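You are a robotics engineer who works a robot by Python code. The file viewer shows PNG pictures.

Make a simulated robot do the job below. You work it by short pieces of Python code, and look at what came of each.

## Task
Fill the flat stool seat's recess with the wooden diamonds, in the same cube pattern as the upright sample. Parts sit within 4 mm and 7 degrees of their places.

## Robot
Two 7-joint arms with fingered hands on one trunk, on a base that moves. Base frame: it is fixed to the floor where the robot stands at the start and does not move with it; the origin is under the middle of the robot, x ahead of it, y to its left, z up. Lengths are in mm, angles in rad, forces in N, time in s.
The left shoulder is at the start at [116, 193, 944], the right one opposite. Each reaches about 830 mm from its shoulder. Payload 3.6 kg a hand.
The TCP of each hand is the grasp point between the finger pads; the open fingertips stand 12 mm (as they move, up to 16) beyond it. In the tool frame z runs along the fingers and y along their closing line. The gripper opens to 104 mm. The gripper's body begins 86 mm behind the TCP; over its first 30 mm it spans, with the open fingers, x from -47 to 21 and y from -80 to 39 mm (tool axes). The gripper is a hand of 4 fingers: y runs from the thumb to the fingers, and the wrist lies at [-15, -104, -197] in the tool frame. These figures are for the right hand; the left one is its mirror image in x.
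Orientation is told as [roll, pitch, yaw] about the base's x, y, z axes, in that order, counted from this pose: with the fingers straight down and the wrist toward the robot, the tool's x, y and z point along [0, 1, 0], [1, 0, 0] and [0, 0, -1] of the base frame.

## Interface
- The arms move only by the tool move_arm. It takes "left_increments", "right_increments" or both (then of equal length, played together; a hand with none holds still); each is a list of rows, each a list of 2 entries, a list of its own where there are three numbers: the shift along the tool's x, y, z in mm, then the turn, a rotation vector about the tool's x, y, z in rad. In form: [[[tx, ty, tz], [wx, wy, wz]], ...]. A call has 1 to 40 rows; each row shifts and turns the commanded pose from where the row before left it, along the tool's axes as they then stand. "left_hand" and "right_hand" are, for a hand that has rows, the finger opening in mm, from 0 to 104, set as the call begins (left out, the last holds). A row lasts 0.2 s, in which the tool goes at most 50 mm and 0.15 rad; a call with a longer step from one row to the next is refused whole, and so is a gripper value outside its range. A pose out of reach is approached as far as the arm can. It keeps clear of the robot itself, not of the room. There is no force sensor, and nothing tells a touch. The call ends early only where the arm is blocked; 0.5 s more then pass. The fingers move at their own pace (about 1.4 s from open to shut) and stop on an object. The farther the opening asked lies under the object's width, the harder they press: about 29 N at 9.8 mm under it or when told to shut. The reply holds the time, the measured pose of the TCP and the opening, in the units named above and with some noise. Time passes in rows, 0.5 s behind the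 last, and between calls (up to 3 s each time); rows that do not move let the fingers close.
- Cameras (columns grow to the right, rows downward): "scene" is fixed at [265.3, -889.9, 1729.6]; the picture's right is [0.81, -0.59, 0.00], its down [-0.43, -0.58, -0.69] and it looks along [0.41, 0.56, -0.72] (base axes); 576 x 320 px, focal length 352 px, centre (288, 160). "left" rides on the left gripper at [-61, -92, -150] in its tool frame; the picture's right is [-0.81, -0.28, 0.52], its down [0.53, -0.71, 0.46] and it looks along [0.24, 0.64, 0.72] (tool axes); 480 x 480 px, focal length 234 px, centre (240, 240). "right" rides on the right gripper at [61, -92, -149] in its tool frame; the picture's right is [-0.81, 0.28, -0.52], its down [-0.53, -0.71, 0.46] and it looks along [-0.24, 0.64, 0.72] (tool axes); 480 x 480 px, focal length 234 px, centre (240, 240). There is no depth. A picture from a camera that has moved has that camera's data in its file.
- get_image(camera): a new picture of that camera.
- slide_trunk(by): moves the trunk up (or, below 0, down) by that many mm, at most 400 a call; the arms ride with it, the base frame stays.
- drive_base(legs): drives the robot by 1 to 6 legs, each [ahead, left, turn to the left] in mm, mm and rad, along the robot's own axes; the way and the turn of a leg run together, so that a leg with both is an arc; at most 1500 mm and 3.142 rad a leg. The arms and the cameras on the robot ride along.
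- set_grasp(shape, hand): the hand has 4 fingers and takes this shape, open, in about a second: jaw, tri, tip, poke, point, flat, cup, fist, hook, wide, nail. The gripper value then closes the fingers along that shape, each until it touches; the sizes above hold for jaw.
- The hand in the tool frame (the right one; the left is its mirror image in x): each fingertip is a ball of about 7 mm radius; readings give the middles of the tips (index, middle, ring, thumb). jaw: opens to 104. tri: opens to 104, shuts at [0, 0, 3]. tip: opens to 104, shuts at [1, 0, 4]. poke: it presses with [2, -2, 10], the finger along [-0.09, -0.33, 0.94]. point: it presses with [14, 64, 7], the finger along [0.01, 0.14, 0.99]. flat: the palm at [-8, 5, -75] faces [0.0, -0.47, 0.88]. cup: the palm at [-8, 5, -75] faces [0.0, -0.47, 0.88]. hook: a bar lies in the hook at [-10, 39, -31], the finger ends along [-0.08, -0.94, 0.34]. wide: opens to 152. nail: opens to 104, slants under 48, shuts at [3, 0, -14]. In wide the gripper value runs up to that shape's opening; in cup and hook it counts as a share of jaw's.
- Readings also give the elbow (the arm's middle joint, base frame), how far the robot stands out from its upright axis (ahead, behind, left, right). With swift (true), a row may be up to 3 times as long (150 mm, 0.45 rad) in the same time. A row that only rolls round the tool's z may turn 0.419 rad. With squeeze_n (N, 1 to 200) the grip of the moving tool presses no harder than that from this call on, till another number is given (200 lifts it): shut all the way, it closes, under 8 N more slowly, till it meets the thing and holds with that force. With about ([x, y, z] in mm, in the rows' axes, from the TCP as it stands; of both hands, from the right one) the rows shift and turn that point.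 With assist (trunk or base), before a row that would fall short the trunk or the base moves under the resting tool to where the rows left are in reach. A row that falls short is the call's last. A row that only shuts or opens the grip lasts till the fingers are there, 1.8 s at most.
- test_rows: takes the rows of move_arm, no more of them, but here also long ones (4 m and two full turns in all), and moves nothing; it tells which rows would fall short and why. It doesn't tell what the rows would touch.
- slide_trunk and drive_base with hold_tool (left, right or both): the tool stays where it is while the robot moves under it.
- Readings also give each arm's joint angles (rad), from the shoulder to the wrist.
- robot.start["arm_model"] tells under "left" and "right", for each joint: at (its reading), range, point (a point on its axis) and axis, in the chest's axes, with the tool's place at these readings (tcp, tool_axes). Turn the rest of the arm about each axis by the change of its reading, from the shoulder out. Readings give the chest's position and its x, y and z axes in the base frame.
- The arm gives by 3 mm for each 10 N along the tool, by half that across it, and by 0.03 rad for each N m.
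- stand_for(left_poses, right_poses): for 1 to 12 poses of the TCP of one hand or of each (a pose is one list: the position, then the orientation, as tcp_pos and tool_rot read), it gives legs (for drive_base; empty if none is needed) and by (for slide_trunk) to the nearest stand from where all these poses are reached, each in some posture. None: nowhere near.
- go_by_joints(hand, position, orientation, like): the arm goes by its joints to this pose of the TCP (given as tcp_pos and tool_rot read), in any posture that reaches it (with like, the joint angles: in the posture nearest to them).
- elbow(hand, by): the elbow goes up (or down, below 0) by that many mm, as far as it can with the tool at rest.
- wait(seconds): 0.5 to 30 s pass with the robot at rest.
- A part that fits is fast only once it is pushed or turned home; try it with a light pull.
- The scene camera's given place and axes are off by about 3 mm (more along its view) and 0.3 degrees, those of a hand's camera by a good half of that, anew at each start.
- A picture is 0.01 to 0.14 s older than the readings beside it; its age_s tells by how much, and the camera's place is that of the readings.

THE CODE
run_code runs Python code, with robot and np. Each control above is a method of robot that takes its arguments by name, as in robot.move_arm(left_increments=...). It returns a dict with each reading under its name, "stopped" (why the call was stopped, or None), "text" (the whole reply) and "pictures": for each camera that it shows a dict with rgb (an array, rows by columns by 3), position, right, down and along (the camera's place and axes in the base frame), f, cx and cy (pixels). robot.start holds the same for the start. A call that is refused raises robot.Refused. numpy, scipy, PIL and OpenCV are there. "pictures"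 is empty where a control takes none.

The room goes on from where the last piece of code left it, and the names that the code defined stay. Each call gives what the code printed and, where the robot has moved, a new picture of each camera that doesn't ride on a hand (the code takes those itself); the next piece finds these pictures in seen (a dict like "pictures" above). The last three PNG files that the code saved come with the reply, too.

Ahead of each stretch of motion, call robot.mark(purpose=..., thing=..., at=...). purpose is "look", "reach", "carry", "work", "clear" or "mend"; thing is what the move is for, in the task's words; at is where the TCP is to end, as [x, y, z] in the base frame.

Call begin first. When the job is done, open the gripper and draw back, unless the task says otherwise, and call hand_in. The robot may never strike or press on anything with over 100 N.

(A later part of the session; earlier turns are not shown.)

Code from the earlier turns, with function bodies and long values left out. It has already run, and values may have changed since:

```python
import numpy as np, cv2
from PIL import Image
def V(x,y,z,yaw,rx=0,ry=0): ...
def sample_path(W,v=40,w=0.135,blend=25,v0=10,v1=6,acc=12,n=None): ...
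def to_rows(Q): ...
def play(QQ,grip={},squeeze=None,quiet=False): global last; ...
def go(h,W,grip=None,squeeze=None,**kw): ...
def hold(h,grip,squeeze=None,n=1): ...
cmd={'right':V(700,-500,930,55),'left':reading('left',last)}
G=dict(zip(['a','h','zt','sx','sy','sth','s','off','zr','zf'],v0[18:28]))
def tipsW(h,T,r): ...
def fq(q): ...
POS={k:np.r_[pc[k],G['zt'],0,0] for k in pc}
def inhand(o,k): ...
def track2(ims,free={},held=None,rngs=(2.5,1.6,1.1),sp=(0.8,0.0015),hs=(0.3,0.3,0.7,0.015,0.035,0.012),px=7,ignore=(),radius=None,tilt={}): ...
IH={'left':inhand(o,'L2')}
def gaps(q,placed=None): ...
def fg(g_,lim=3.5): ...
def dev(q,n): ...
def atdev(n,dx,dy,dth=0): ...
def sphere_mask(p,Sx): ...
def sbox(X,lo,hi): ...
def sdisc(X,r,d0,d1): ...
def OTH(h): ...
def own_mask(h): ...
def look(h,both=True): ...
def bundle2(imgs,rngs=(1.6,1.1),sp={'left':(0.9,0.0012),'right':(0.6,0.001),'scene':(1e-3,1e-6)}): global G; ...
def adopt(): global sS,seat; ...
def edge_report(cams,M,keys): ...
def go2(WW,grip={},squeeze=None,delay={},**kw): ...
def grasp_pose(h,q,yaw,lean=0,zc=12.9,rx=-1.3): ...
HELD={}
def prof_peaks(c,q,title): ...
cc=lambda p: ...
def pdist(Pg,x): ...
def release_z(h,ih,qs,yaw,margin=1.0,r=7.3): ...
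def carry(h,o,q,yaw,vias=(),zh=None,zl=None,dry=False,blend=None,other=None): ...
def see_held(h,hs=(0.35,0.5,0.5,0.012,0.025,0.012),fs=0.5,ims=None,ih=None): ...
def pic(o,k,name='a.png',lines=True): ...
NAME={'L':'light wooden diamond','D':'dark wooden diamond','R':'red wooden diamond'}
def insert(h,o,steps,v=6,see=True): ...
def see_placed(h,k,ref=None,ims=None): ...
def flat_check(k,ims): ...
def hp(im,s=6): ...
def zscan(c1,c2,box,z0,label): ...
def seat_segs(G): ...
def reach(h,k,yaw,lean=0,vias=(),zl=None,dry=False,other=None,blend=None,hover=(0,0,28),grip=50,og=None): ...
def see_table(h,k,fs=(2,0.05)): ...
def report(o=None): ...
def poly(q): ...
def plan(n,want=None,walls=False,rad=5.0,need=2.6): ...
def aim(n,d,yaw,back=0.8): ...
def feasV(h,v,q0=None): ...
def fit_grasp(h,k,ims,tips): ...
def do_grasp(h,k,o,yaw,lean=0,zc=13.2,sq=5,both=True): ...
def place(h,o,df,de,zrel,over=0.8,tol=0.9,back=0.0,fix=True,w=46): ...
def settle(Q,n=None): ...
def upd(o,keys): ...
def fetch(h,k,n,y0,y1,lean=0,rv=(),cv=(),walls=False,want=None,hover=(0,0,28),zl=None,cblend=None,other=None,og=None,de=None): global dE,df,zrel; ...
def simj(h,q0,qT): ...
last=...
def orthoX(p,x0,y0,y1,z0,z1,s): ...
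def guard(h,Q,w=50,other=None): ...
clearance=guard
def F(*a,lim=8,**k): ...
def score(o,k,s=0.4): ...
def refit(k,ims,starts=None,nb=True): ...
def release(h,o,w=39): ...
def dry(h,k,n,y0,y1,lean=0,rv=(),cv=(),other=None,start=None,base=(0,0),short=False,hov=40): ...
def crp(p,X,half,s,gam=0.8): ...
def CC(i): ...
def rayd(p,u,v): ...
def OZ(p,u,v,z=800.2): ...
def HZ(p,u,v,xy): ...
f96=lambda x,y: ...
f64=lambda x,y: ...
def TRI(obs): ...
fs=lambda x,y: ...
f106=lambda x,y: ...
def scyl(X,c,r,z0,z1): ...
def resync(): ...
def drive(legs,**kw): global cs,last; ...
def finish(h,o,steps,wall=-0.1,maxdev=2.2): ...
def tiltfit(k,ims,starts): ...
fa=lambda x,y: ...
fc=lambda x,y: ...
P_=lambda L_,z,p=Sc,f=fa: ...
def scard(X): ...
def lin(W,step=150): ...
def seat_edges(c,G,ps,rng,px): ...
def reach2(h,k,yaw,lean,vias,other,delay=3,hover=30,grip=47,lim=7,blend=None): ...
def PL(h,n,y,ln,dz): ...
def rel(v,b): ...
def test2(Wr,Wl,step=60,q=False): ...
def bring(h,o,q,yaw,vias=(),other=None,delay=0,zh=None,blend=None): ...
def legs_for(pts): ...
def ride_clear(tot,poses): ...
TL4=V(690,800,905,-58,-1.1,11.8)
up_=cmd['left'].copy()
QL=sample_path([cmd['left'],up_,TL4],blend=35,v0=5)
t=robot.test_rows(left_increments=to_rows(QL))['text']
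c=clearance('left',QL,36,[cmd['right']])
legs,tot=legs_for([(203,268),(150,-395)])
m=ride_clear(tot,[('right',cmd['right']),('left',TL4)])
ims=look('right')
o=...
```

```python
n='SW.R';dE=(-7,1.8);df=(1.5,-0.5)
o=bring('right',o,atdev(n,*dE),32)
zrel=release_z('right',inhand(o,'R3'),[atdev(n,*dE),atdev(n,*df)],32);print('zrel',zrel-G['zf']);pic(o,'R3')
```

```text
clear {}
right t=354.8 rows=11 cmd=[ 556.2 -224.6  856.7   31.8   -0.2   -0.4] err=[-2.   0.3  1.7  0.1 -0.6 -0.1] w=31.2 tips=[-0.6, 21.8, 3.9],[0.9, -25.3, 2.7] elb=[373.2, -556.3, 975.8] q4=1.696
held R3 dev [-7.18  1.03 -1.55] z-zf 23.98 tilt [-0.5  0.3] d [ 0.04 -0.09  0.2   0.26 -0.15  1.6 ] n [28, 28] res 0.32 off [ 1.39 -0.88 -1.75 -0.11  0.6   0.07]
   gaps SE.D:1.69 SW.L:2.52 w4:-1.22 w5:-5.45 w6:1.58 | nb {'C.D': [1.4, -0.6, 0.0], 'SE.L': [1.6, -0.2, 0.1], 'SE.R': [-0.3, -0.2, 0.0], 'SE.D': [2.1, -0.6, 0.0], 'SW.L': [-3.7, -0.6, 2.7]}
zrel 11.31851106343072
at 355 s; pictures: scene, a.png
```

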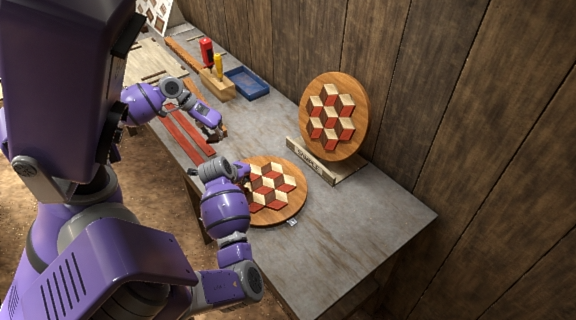

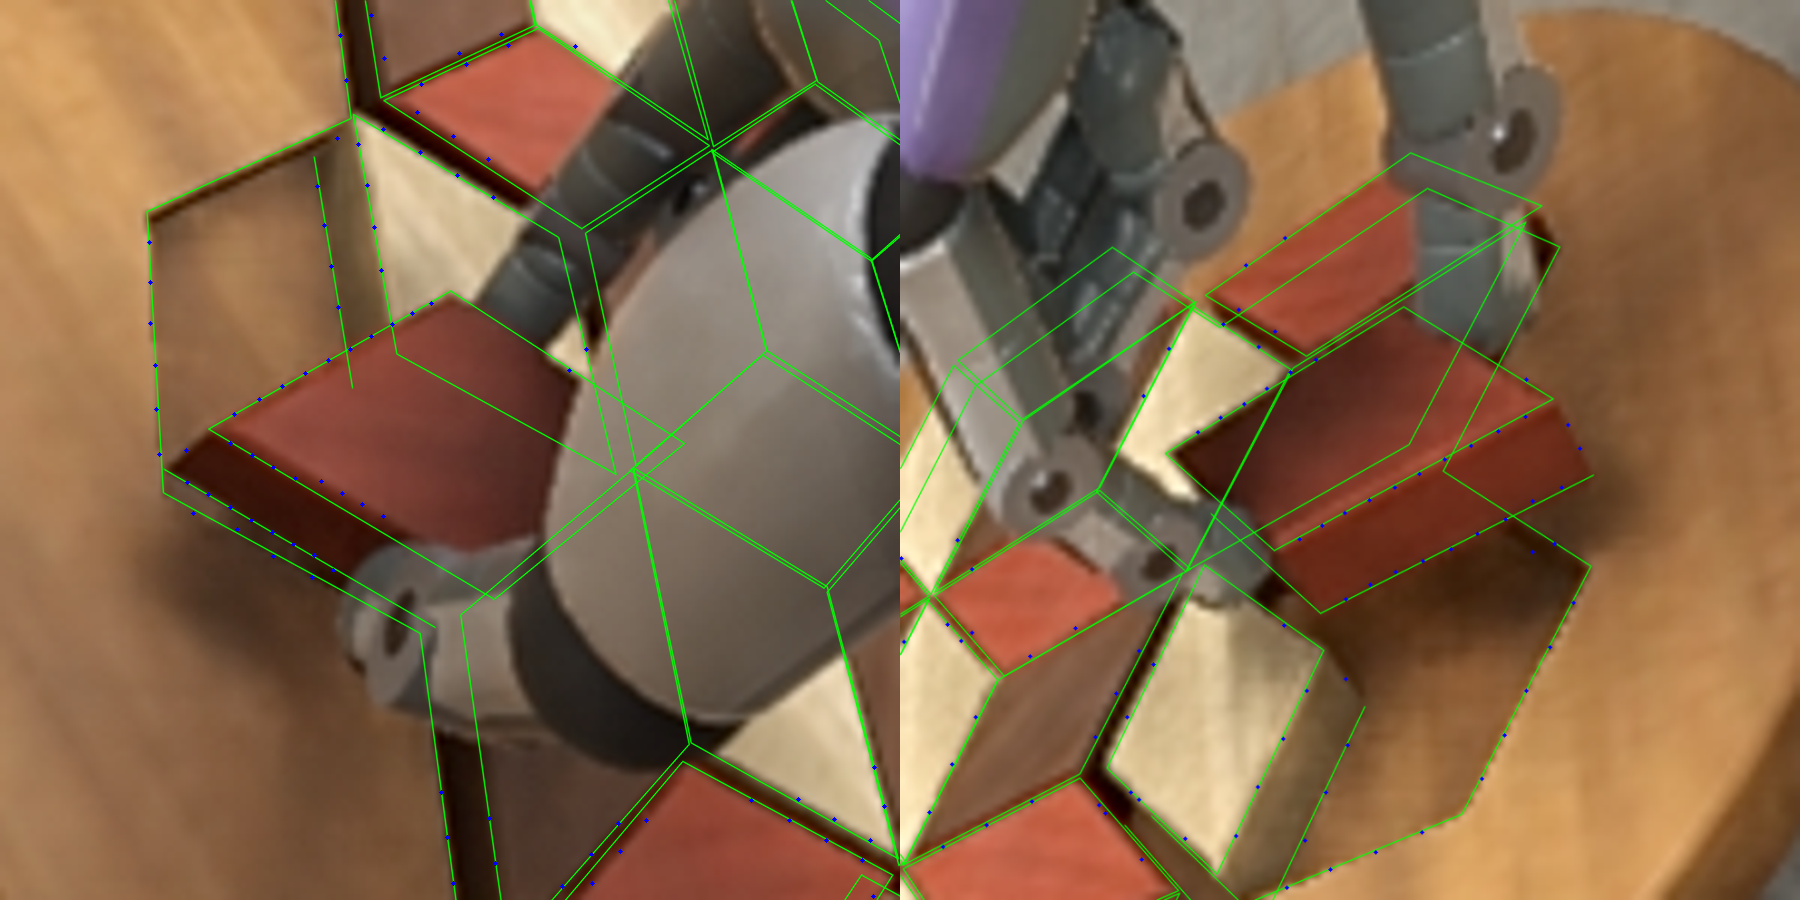

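```python
zrel=G['zf']+11.4
o=insert('right',o,[(atdev(n,-7,1.6,-0.7),zrel+0.6),(atdev(n,1.7,-0.4,-0.7),zrel)]);pic(o,'R3')
```

```text
right t=356.7 rows=9 cmd=[ 565.1 -225.8  844.1   32.6   -0.2   -0.4] err=[-0.9  0.6  2.  -0.3 -0.6  0.1] w=30.4 tips=[-0.6, 21.8, 3.9],[-0.1, -25.5, 3.4] elb=[382.4, -562.6, 985.2] q4=1.649
held R3 dev [ 1.93 -0.84  0.69] z-zf 11.83 tilt [-1.3 -0.2] d [-0.51 -0.3   0.06  0.18 -1.19 -0.15] n [27, 27] res 0.26 off [ 1.35 -1.16 -2.05  0.23  0.57 -0.11]
   gaps C.R:0.87 C.D:0.84 SE.L:1.14 SE.D:0.53 SW.L:-2.17 w4:3.10 w5:1.41 w6:1.88 | nb {'C.R': [0.2, -0.3, 0.2], 'C.D': [1.4, -0.6, 0.0], 'W.R': [1.2, -0.8, 0.5], 'SE.L': [1.6, -0.2, 0.1], 'SE.R': [-0.3, -0.2, 0.0], 'SE.D': [2.1, -0.6, 0.0], 'SW.L': [-1.1, -1.6, 1.2]}
at 357 s; pictures: scene, a.png
```

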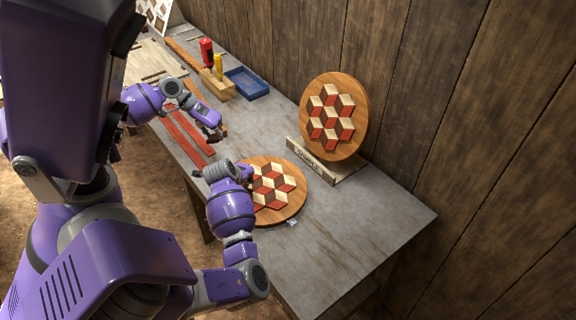

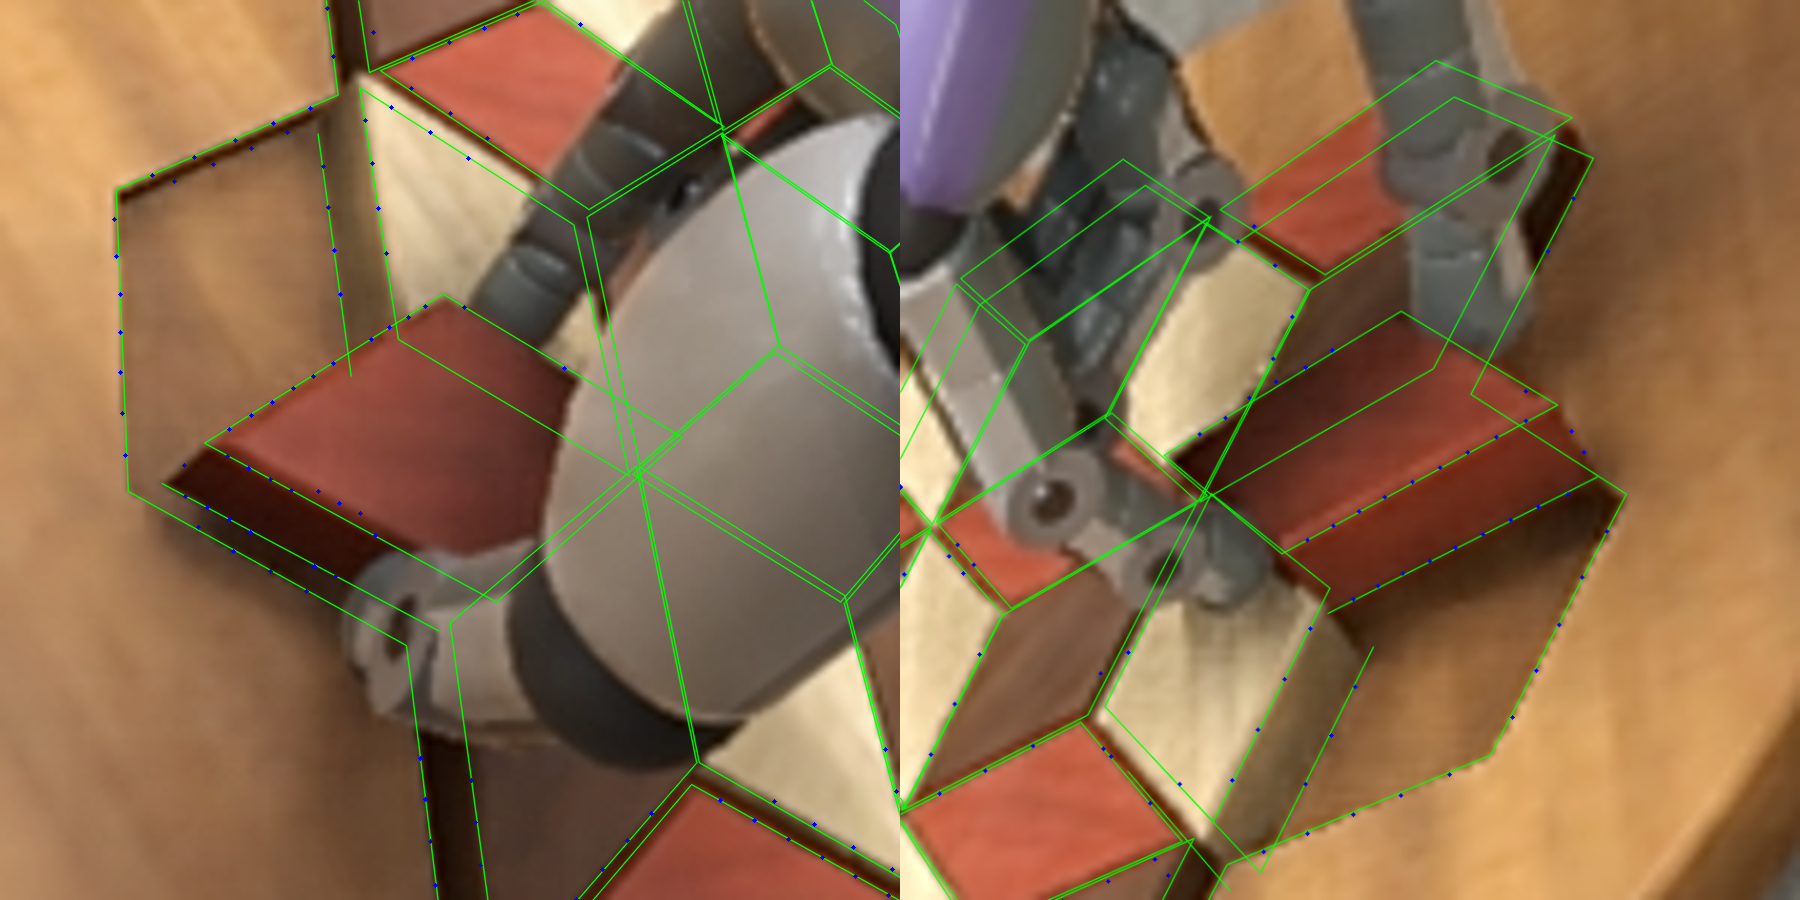

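```python
import inspect
o=release('right',o)
ims=o['ims']
o2=refit('L7',ims)
```

```text
right t=358.0 rows=1 cmd=[ 565.1 -225.8  844.1   32.6   -0.2   -0.4] err=[-0.9  0.5  2.  -0.3 -0.6  0.1] w=38.7 tips=[-0.4, 27.4, 4.7],[0.0, -28.4, 3.9] elb=[382.4, -562.6, 985.2] q4=1.649
placed R3 SW.R dev [ 1.9  -0.37  0.89] n [15, 23] res 0.21 sd [0.43 0.28 0.  ] gaps C.R:1.45 C.D:1.10 SE.L:1.72 SE.D:0.96 SW.L:-2.35 w4:2.84 w5:1.52 w6:2.13
flat? R3 dev [ 1.97 -0.9   0.7 ] z-zf -0.39 tilt [-1.   0.2] sd [0.44 0.83 0.42] res 0.24
placed L7 SW.L dev [0.34 1.14 0.62] n [21, 15] res 0.12 sd [0.18 0.29 0.  ] gaps C.R:2.97 C.D:2.40 W.R:0.67 SE.L:2.31 SE.D:3.10 W.D:0.98 SW.R:0.23 w2:-0.06 w3:-0.08
at 358 s; pictures: scene, a.png
```

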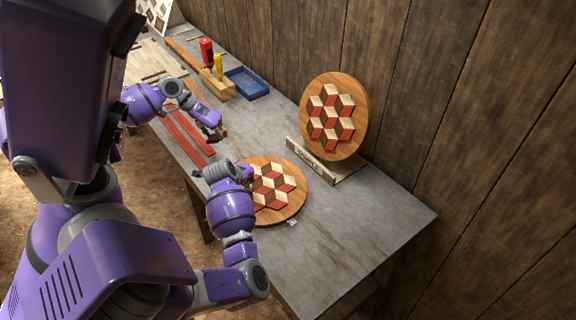

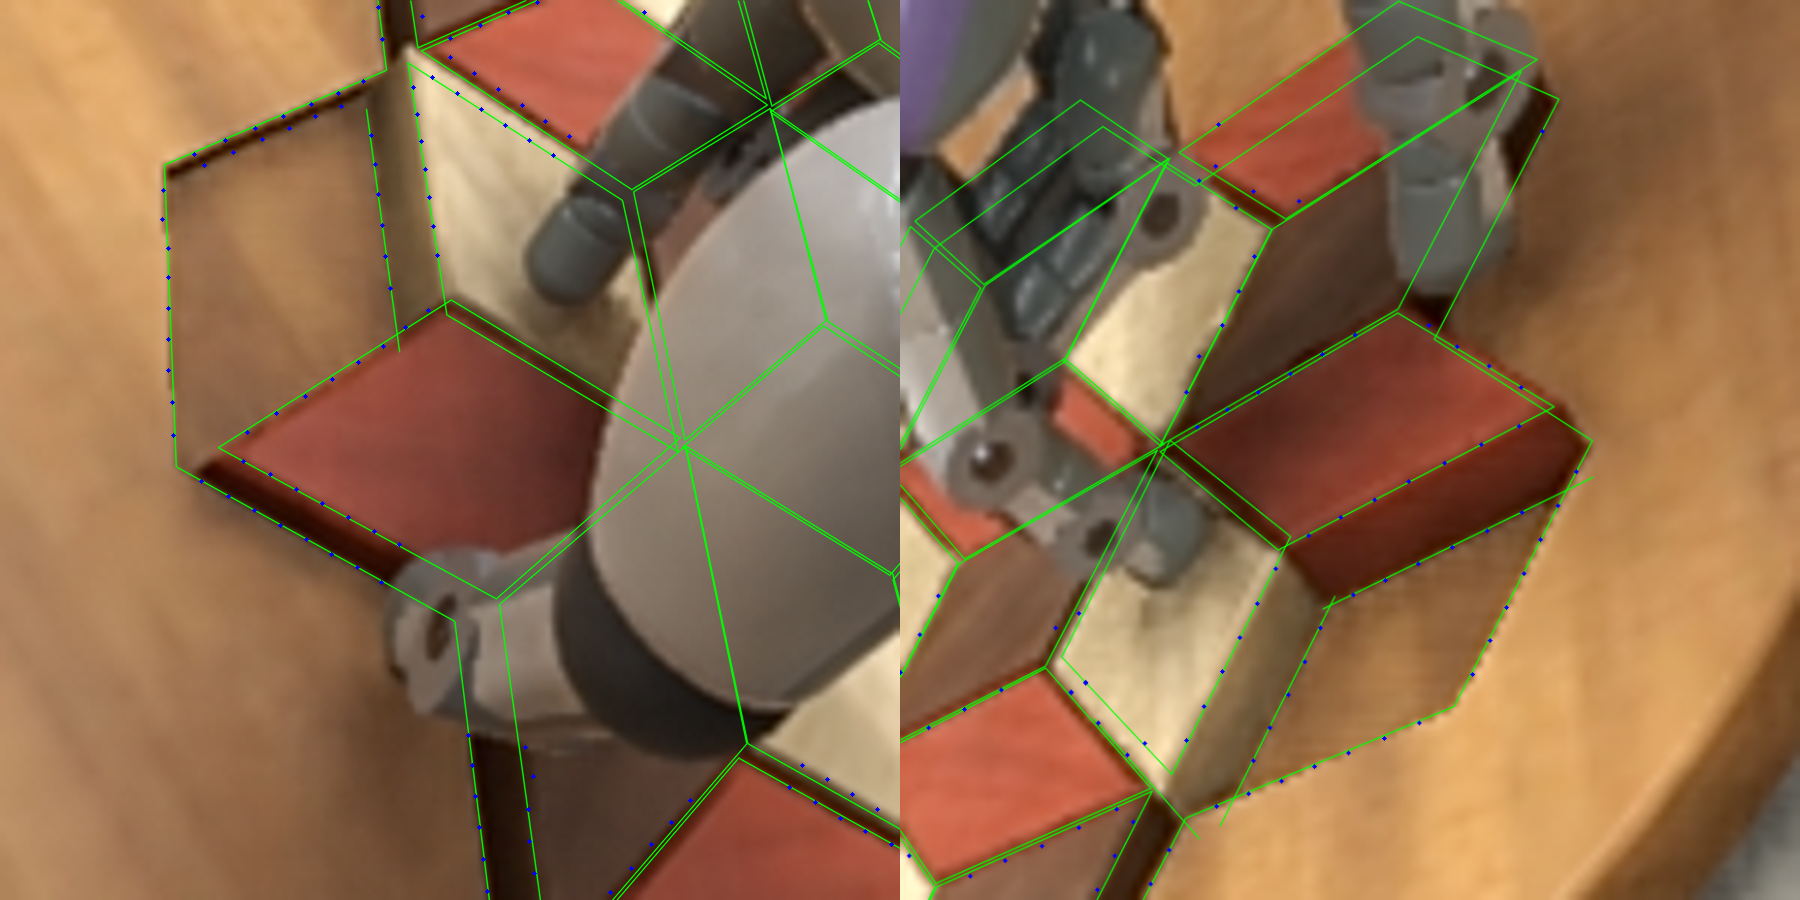

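```python
ims=look('left')
o=track2(ims,held=('D6',IH['left']),px=5,rngs=(3,2,1.2))
print(o['ps']['D6'].round(2), o['res'], o['n'])
print(IH['left'])
for d in [(0,0),(-1.5,2.3),(0.8,-1.3),(1,-1),(0.5,-0.5),(1.2,-0.8),(-1,1.5)]:
    q=atdev('SW.D',*d); print(d, q.round(2), fg(gaps(np.r_[q[:3],G['zf'],0,0])))
pic(o,'D6')
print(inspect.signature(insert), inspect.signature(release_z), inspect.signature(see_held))
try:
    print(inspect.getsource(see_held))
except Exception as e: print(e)
```

```text
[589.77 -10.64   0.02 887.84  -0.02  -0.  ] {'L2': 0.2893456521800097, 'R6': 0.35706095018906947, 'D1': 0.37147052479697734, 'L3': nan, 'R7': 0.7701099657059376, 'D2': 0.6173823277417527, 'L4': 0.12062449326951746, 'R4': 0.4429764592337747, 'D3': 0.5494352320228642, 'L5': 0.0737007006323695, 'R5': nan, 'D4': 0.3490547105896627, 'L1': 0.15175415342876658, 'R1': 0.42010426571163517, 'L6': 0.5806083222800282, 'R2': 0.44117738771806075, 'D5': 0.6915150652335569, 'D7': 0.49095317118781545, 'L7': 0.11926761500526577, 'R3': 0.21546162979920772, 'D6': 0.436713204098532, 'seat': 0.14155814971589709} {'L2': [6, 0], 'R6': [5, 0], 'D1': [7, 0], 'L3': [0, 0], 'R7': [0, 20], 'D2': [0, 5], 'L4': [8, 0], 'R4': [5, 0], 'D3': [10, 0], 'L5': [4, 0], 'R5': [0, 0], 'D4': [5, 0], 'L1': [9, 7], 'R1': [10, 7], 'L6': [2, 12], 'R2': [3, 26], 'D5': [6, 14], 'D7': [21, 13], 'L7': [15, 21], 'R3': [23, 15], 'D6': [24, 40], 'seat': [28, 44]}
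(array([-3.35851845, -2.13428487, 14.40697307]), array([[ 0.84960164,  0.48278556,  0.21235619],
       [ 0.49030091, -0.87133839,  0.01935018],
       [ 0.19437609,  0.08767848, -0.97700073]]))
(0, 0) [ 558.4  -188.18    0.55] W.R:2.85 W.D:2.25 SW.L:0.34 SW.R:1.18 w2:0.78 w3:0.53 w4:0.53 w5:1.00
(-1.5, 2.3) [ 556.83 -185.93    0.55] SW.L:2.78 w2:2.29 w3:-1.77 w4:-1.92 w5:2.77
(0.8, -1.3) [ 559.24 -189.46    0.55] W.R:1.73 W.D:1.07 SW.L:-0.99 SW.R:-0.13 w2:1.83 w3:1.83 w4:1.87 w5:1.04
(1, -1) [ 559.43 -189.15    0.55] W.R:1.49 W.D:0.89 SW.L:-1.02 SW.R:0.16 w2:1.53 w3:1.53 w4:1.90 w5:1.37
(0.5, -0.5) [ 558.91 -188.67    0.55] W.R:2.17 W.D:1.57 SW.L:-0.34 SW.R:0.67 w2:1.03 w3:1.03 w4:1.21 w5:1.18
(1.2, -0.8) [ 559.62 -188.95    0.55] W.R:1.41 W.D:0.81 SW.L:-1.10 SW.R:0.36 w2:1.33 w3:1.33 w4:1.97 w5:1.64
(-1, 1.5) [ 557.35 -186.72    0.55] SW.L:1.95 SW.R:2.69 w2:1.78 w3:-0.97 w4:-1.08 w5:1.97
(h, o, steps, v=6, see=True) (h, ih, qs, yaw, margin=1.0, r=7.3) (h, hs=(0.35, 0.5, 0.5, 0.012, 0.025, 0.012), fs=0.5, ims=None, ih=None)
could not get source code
at 358 s; pictures: a.png
```

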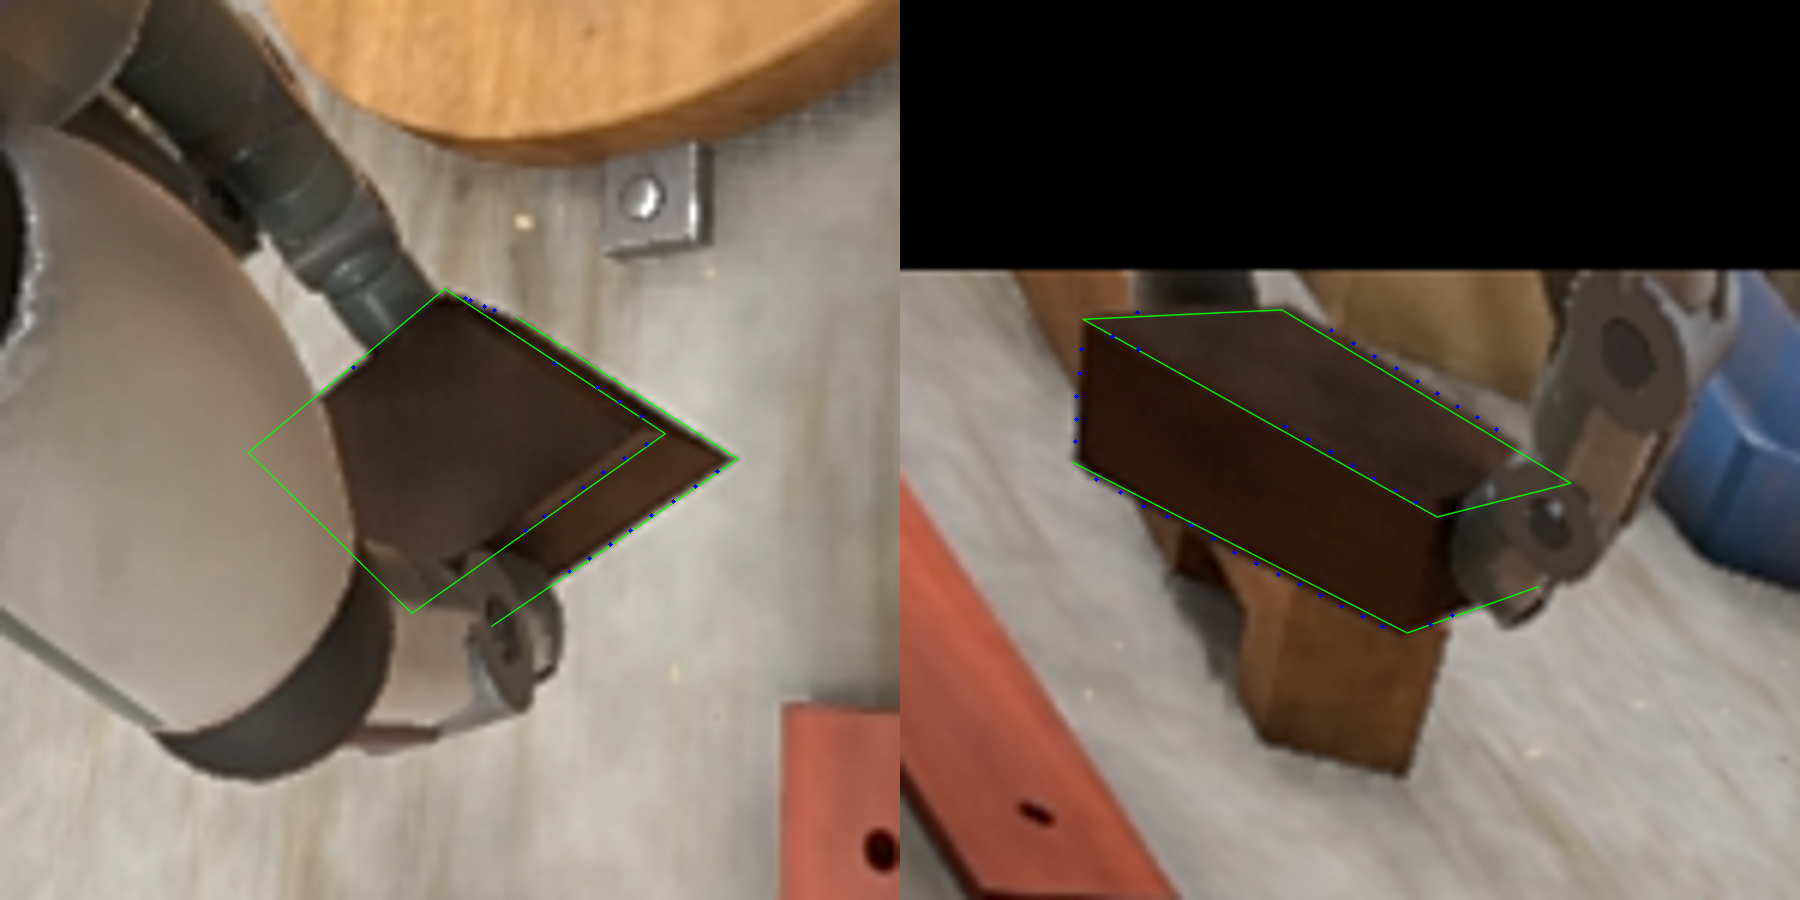

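```python
print(release_z('left',IH['left'],[atdev('SW.D',-1.5,2.3),atdev('SW.D',1,-1)],-28)-G['zf'])
QR=sample_path([cmd['right'],cmd['right']+V(0,0,40,0),V(570,-450,900,40)],blend=[25],v0=6)
print(len(QR),QR[-1])
print(clearance('right',QR,39,[cmd['left']]))
o3=bring('left',o,atdev('SW.D',-1.5,2),-28,other=QR,delay=4)
if o3 is not None:
    o=o3; pic(o,'D6')
```

```text
13.269011134494008
11 [ 570. -450.  900.   40.    0.    0.]
{}
clear {}
left t=361.1 rows=13 cmd=[ 560.7 -185.8  856.6  -28.8   -1.    11.8] err=[-2.   0.2 -2.8  0.  -0.1  0.2] w=30.3 tips=[-0.7, 21.8, 3.6],[-0.3, -23.9, 3.3] elb=[186.4, -100.5, 939.2] q4=2.244
right t=361.1 rows=13 cmd=[ 570. -450.  900.   40.    0.    0.] err=[-0.9  1.   2.1  0.1 -0.9  0.1] w=38.8 tips=[-0.4, 27.4, 4.7],[0.0, -28.4, 3.9] elb=[348.6, -768.2, 1022.6] q4=2.168
held D6 dev [-0.94  2.65 -0.76] z-zf 21.71 tilt [ 0.8 -0.6] d [ 0.06  0.28  0.22 -0.11  1.09  0.59] n [36, 28] res 0.54 off [ 2.02  0.6   2.3   0.17  0.27 -0.27]
   gaps SW.L:2.07 w2:1.49 w3:-2.25 w4:-2.01 | nb {'C.D': [1.4, -0.6, 0.0], 'W.R': [1.2, -0.8, 0.5], 'W.D': [0.6, -0.8, 0.7], 'SW.L': [0.3, 1.1, 0.6], 'SW.R': [2.3, -0.5, 1.1]}
at 361 s; pictures: scene, a.png
```

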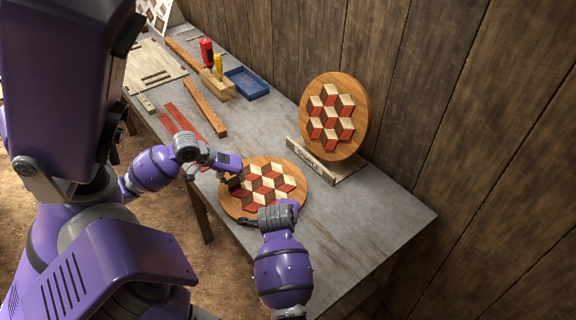

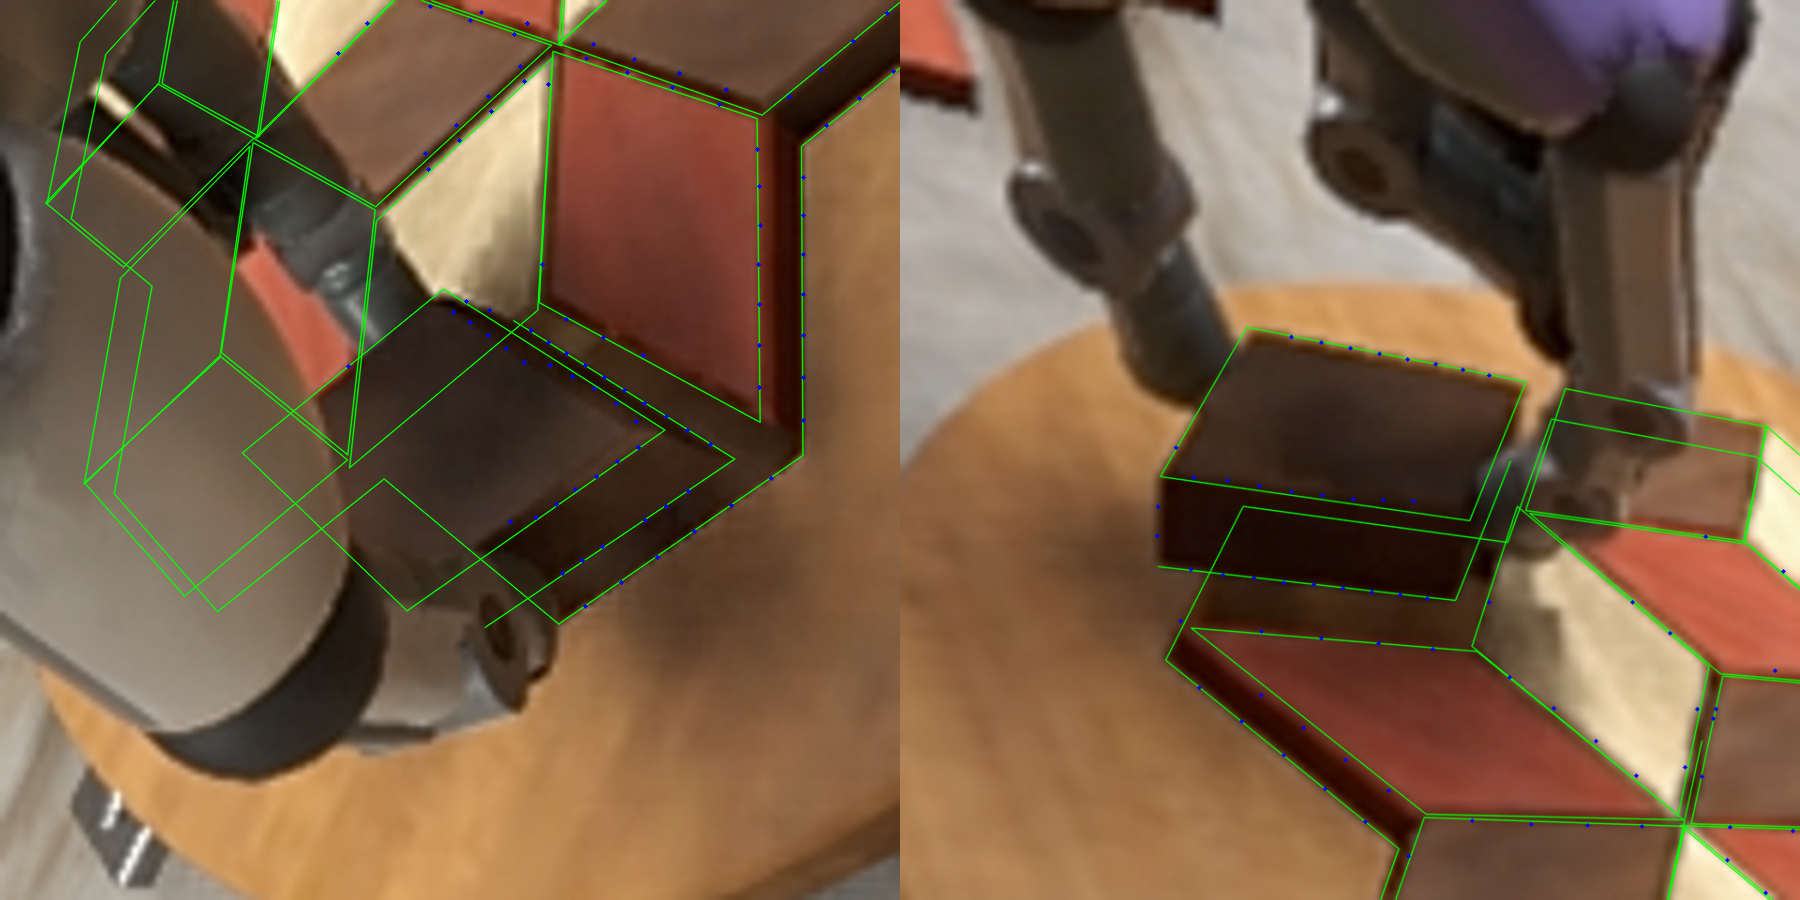

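```python
zr=G['zf']+12.9
robot.mark(purpose='carry',thing=NAME['D'],at=[562.0,-189.0,848.0])
o=insert('left',o,[(atdev('SW.D',-1.0,1.8),zr+0.4),(atdev('SW.D',0.9,-1.0),zr)])
pic(o,'D6')
```

```text
left t=362.7 rows=7 cmd=[ 562.7 -189.3  847.8  -28.    -1.    11.8] err=[-1.3  1.8 -1.5 -0.2 -0.1  0.3] w=30.4 tips=[-0.7, 21.8, 3.6],[-0.3, -23.9, 3.3] elb=[187.1, -122.6, 933.0] q4=2.218
held D6 dev [ 1.89 -0.3  -0.94] z-zf 12.28 tilt [-0.8 -0.6] d [ 0.3   0.18  0.2  -1.03 -0.21  1.17] n [22, 17] res 0.3 off [ 1.06 -0.17  3.01  0.32  0.26 -0.21]
   gaps W.R:0.56 W.D:0.58 SW.L:-1.95 SW.R:0.92 w2:1.32 w3:0.67 w4:1.82 w5:2.49 | nb {'C.D': [1.4, -0.6, 0.0], 'W.R': [1.2, -0.8, 0.5], 'SE.D': [2.1, -0.6, 0.0], 'W.D': [0.6, -0.8, 0.7], 'SW.L': [0.3, 1.1, 0.6], 'SW.R': [0.1, -0.6, 1.0]}
at 363 s; pictures: scene, a.png
```

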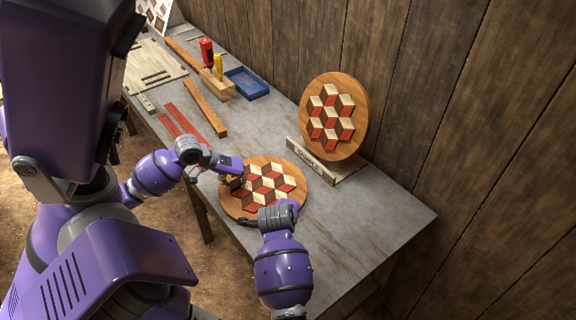

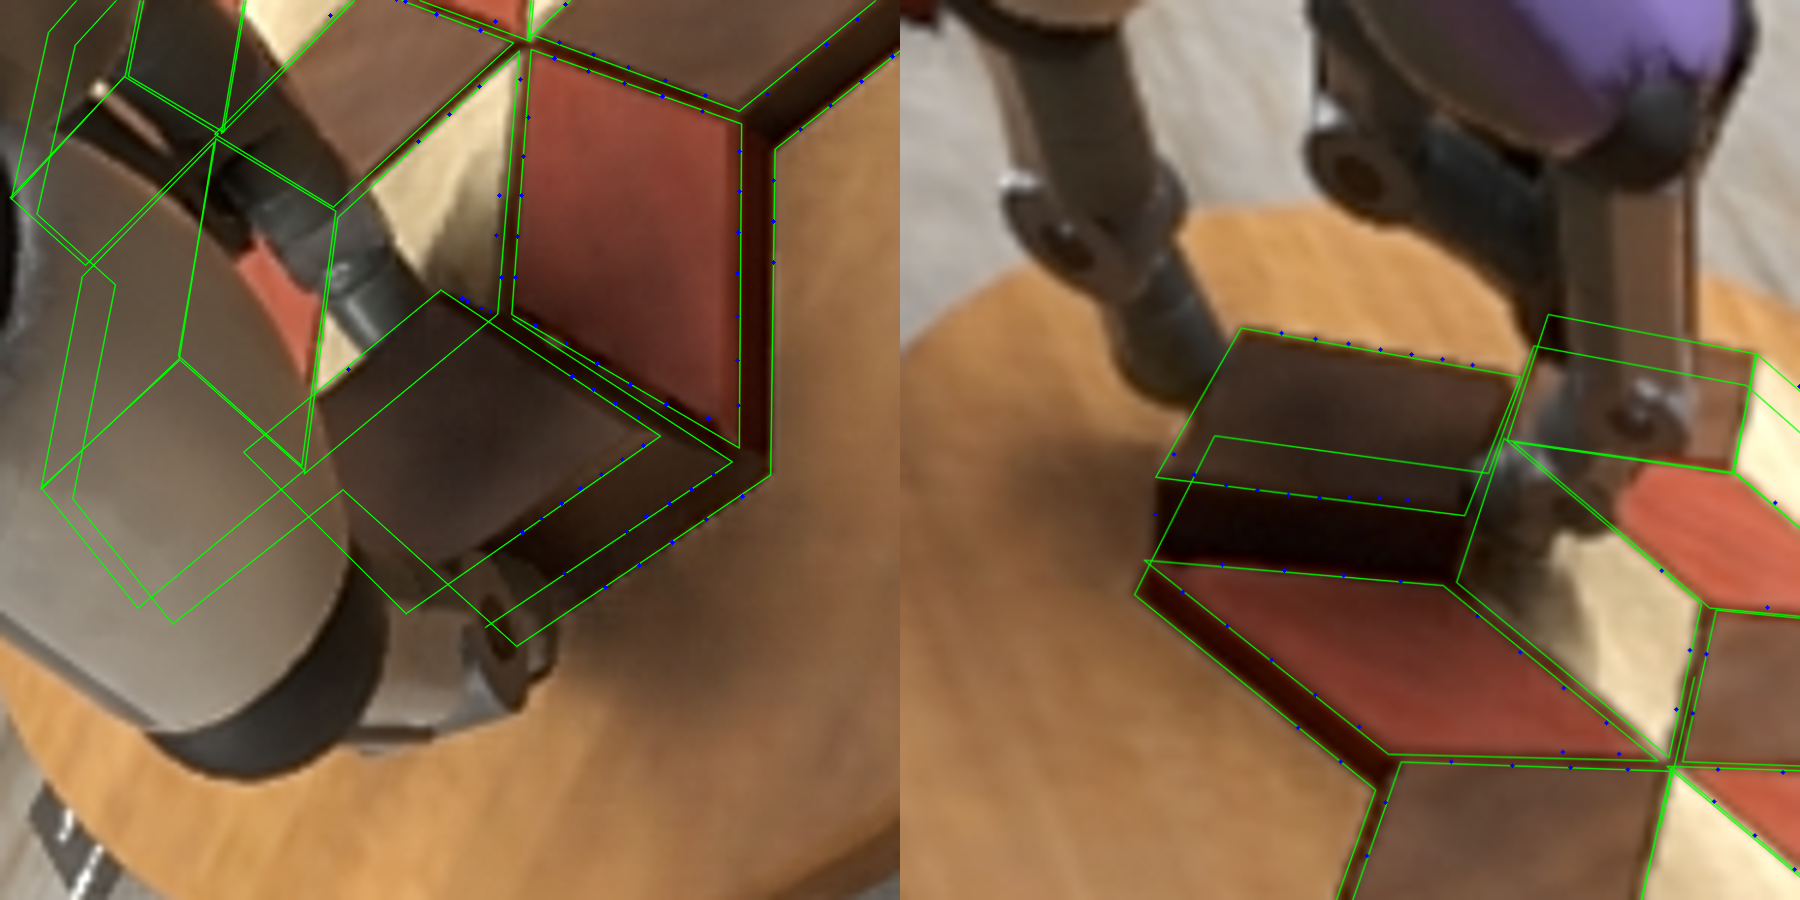

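```python
for i in range(3):
    oo=see_held('left')
pic(oo,'D6')
```

```text
held D6 dev [ 1.41 -0.21  0.42] z-zf 12.29 tilt [ 0.2 -0.4] d [ 0.04 -0.13  0.11 -0.08  0.63  0.01] n [33, 18] res 0.58 off [ 1.12 -0.16  3.02  0.31  0.27 -0.19]
   gaps W.R:1.75 W.D:1.14 SW.L:-0.76 SW.R:1.23 w2:0.52 w3:0.52 w4:1.78 w5:2.12 | nb {'C.D': [1.4, -0.6, 0.0], 'W.R': [1.2, -0.8, 0.5], 'SE.D': [2.1, -0.6, 0.0], 'W.D': [0.6, -0.8, 0.7], 'SW.L': [0.3, 1.1, 0.6], 'SW.R': [-0.1, -0.6, 0.8]}
held D6 dev [ 1.37 -0.18  0.6 ] z-zf 12.26 tilt [ 0.6 -0.3] d [-0.02 -0.12  0.12  0.2   0.95 -0.1 ] n [35, 18] res 0.59 off [ 1.13 -0.17  3.02  0.31  0.27 -0.19]
   gaps W.R:1.90 W.D:1.29 SW.L:-0.62 SW.R:1.28 w2:0.39 w3:0.39 w4:1.70 w5:2.10 | nb {'C.D': [1.4, -0.6, 0.0], 'W.R': [1.2, -0.8, 0.5], 'SE.D': [2.1, -0.6, 0.0], 'W.D': [0.6, -0.8, 0.7], 'SW.L': [0.3, 1.1, 0.6], 'SW.R': [-0.1, -0.6, 0.8]}
held D6 dev [ 1.51 -0.21 -0.13] z-zf 12.34 tilt [-0.3 -0.1] d [ 0.17 -0.06  0.1  -0.25  0.05  0.52] n [33, 18] res 0.48 off [ 1.09 -0.17  3.01  0.32  0.26 -0.2 ]
   gaps W.R:1.37 W.D:0.76 SW.L:-1.14 SW.R:1.12 w2:0.81 w3:0.72 w4:1.87 w5:2.20 | nb {'C.D': [1.4, -0.6, 0.0], 'W.R': [1.2, -0.8, 0.5], 'SE.D': [2.1, -0.6, 0.0], 'W.D': [0.6, -0.8, 0.7], 'SW.L': [0.3, 1.1, 0.6], 'SW.R': [-0.1, -0.6, 0.8]}
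at 363 s; pictures: a.png
```

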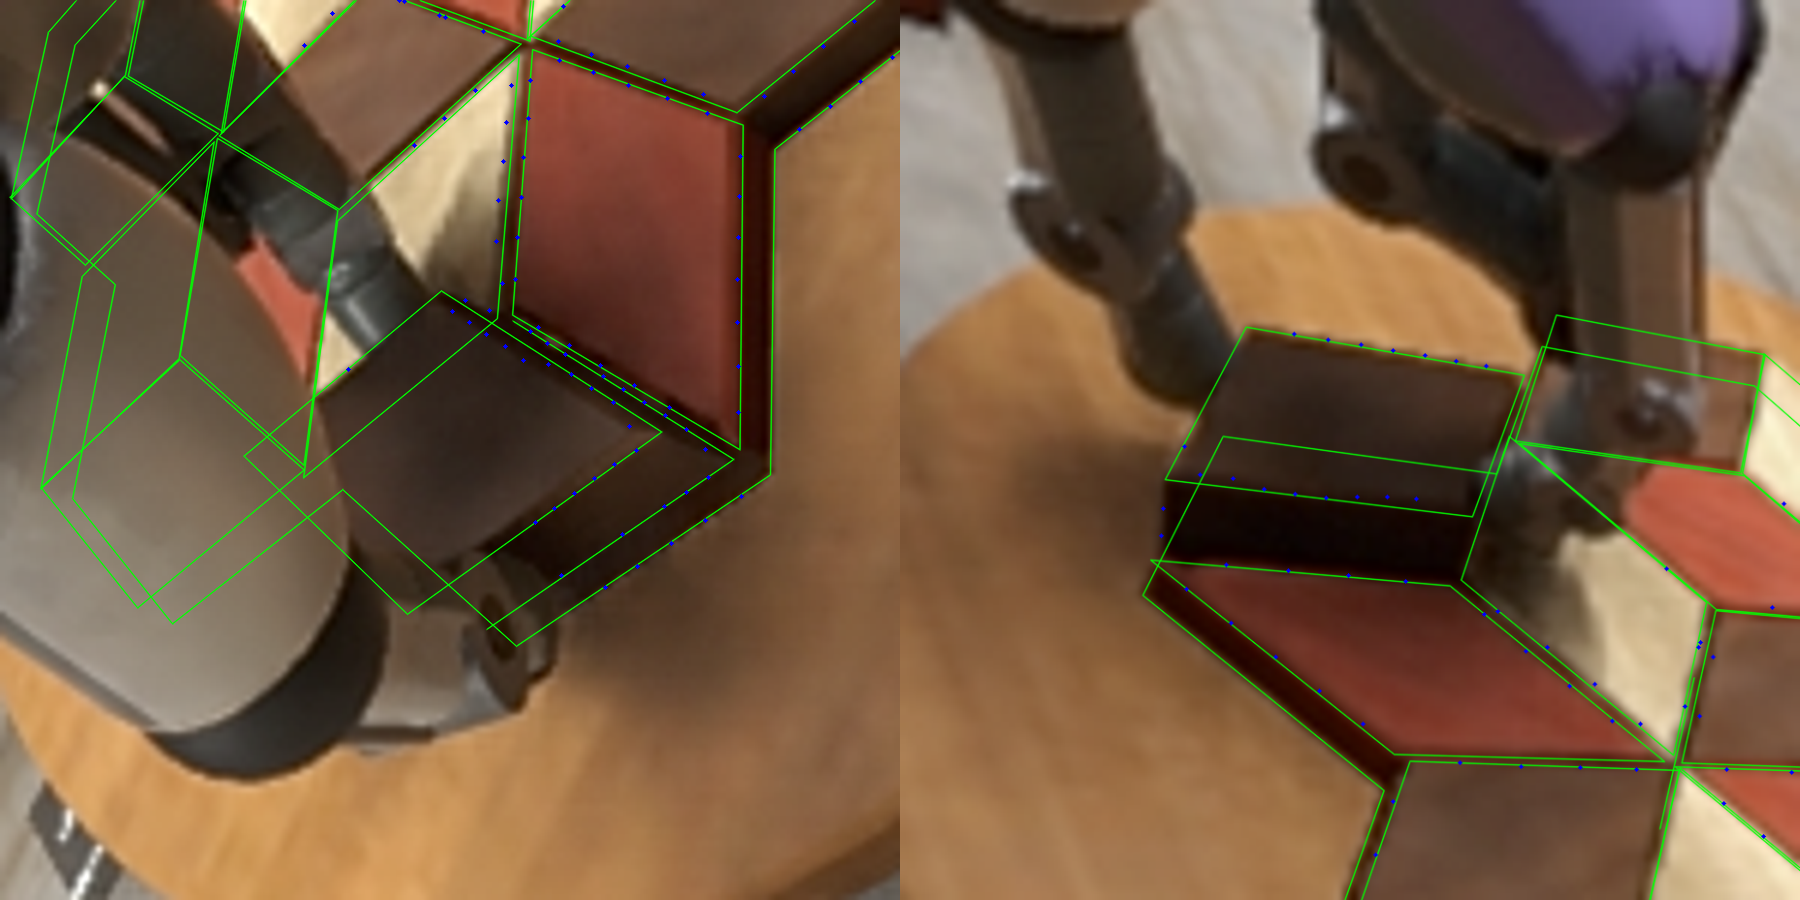

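```python
o=insert('left',oo,[(atdev('SW.D',1.1,-1.35),G['zf']+12.5)])
oo=see_held('left')
pic(oo,'D6')
```

```text
left t=363.4 rows=3 cmd=[ 562.3 -190.5  848.   -27.9   -1.    11.8] err=[-1.3  0.5 -1.7  0.1 -0.2  0.2] w=30.4 tips=[-0.7, 21.8, 3.6],[-0.3, -23.9, 3.3] elb=[185.8, -124.1, 931.8] q4=2.224
held D6 dev [ 0.76 -1.29 -0.43] z-zf 12.45 tilt [-0.8 -0.4] d [ 0.32  0.06 -0.15 -0.85 -0.36  1.31] n [21, 17] res 0.47 off [ 1.6  -0.29  3.34 -0.17  0.31 -0.26]
   gaps W.R:1.76 W.D:1.31 SW.L:-1.19 SW.R:0.15 w2:2.06 w3:1.75 w4:1.61 w5:1.02 | nb {'C.D': [1.4, -0.6, 0.0], 'W.R': [1.2, -0.8, 0.5], 'SE.D': [2.1, -0.6, 0.0], 'W.D': [0.6, -0.8, 0.7], 'SW.L': [0.3, 1.1, 0.6], 'SW.R': [-0.4, -0.7, 0.8]}
held D6 dev [ 0.61 -1.3  -0.28] z-zf 12.56 tilt [-0.7 -0.2] d [ 0.29 -0.03 -0.23 -0.65 -0.34  1.2 ] n [22, 17] res 0.37 off [ 1.63 -0.25  3.32 -0.16  0.31 -0.26]
   gaps W.R:1.90 W.D:1.23 SW.L:-0.98 SW.R:0.06 w2:1.98 w3:1.78 w4:1.56 w5:0.88 | nb {'C.D': [1.4, -0.6, 0.0], 'W.R': [1.2, -0.8, 0.5], 'SE.D': [2.1, -0.6, 0.0], 'W.D': [0.6, -0.8, 0.7], 'SW.L': [0.3, 1.1, 0.6], 'SW.R': [-0.5, -0.6, 0.9]}
at 363 s; pictures: scene, a.png
```

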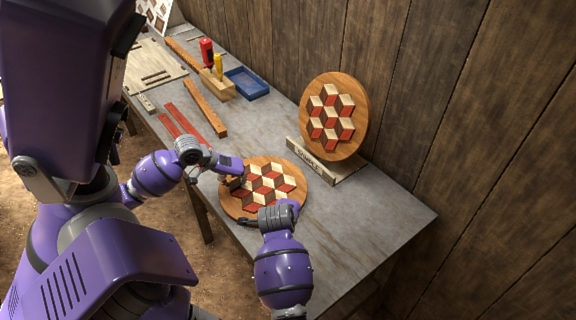

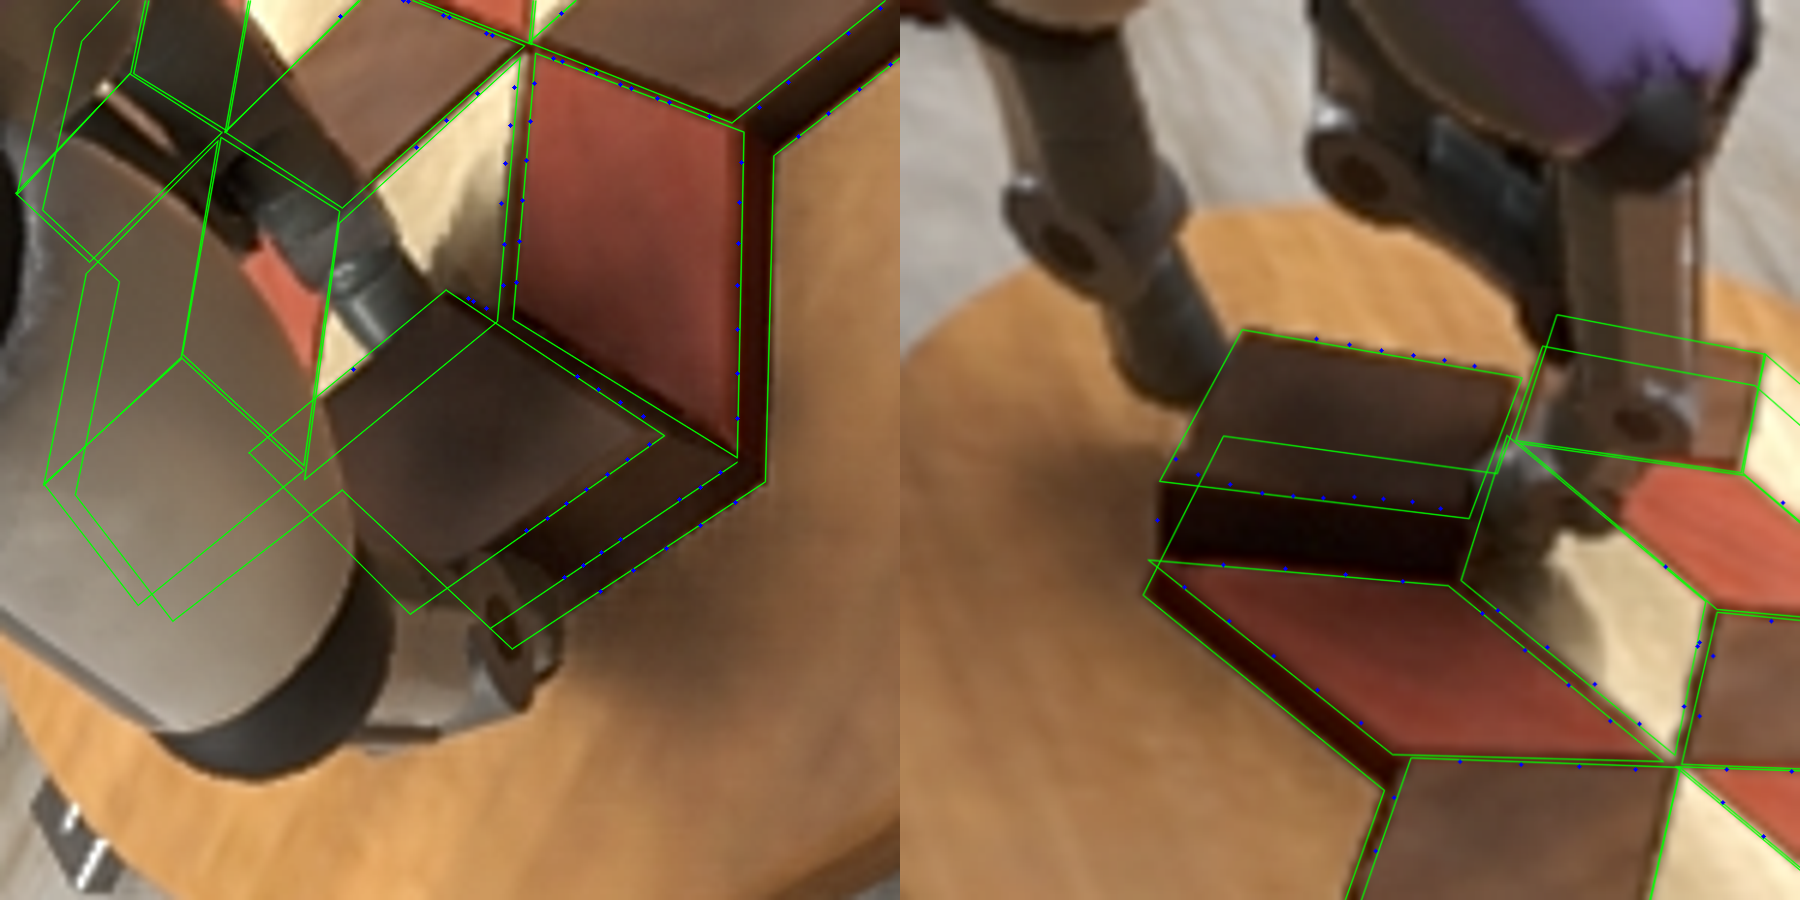

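```python
o=release('left',oo)
```

```text
left t=364.7 rows=1 cmd=[ 562.3 -190.5  848.   -27.9   -1.    11.8] err=[-1.3  0.5 -1.7  0.1 -0.2  0.2] w=38.5 tips=[-0.5, 26.1, 3.9],[-0.6, -27.2, 2.9] elb=[185.8, -124.1, 931.8] q4=2.224
placed D6 SW.D dev [ 0.02 -0.15  0.32] n [10, 9] res 0.47 sd [0.5  0.39 0.01] gaps W.R:2.94 W.D:2.33 SW.L:0.43 SW.R:1.31 w2:0.86 w3:0.51 w4:0.56 w5:0.94
flat? D6 dev [-0.11  0.58  0.74] z-zf -0.19 tilt [-1.5 -0. ] sd [0.44 1.07 0.46] res 0.5
at 365 s; pictures: scene, a.png
```

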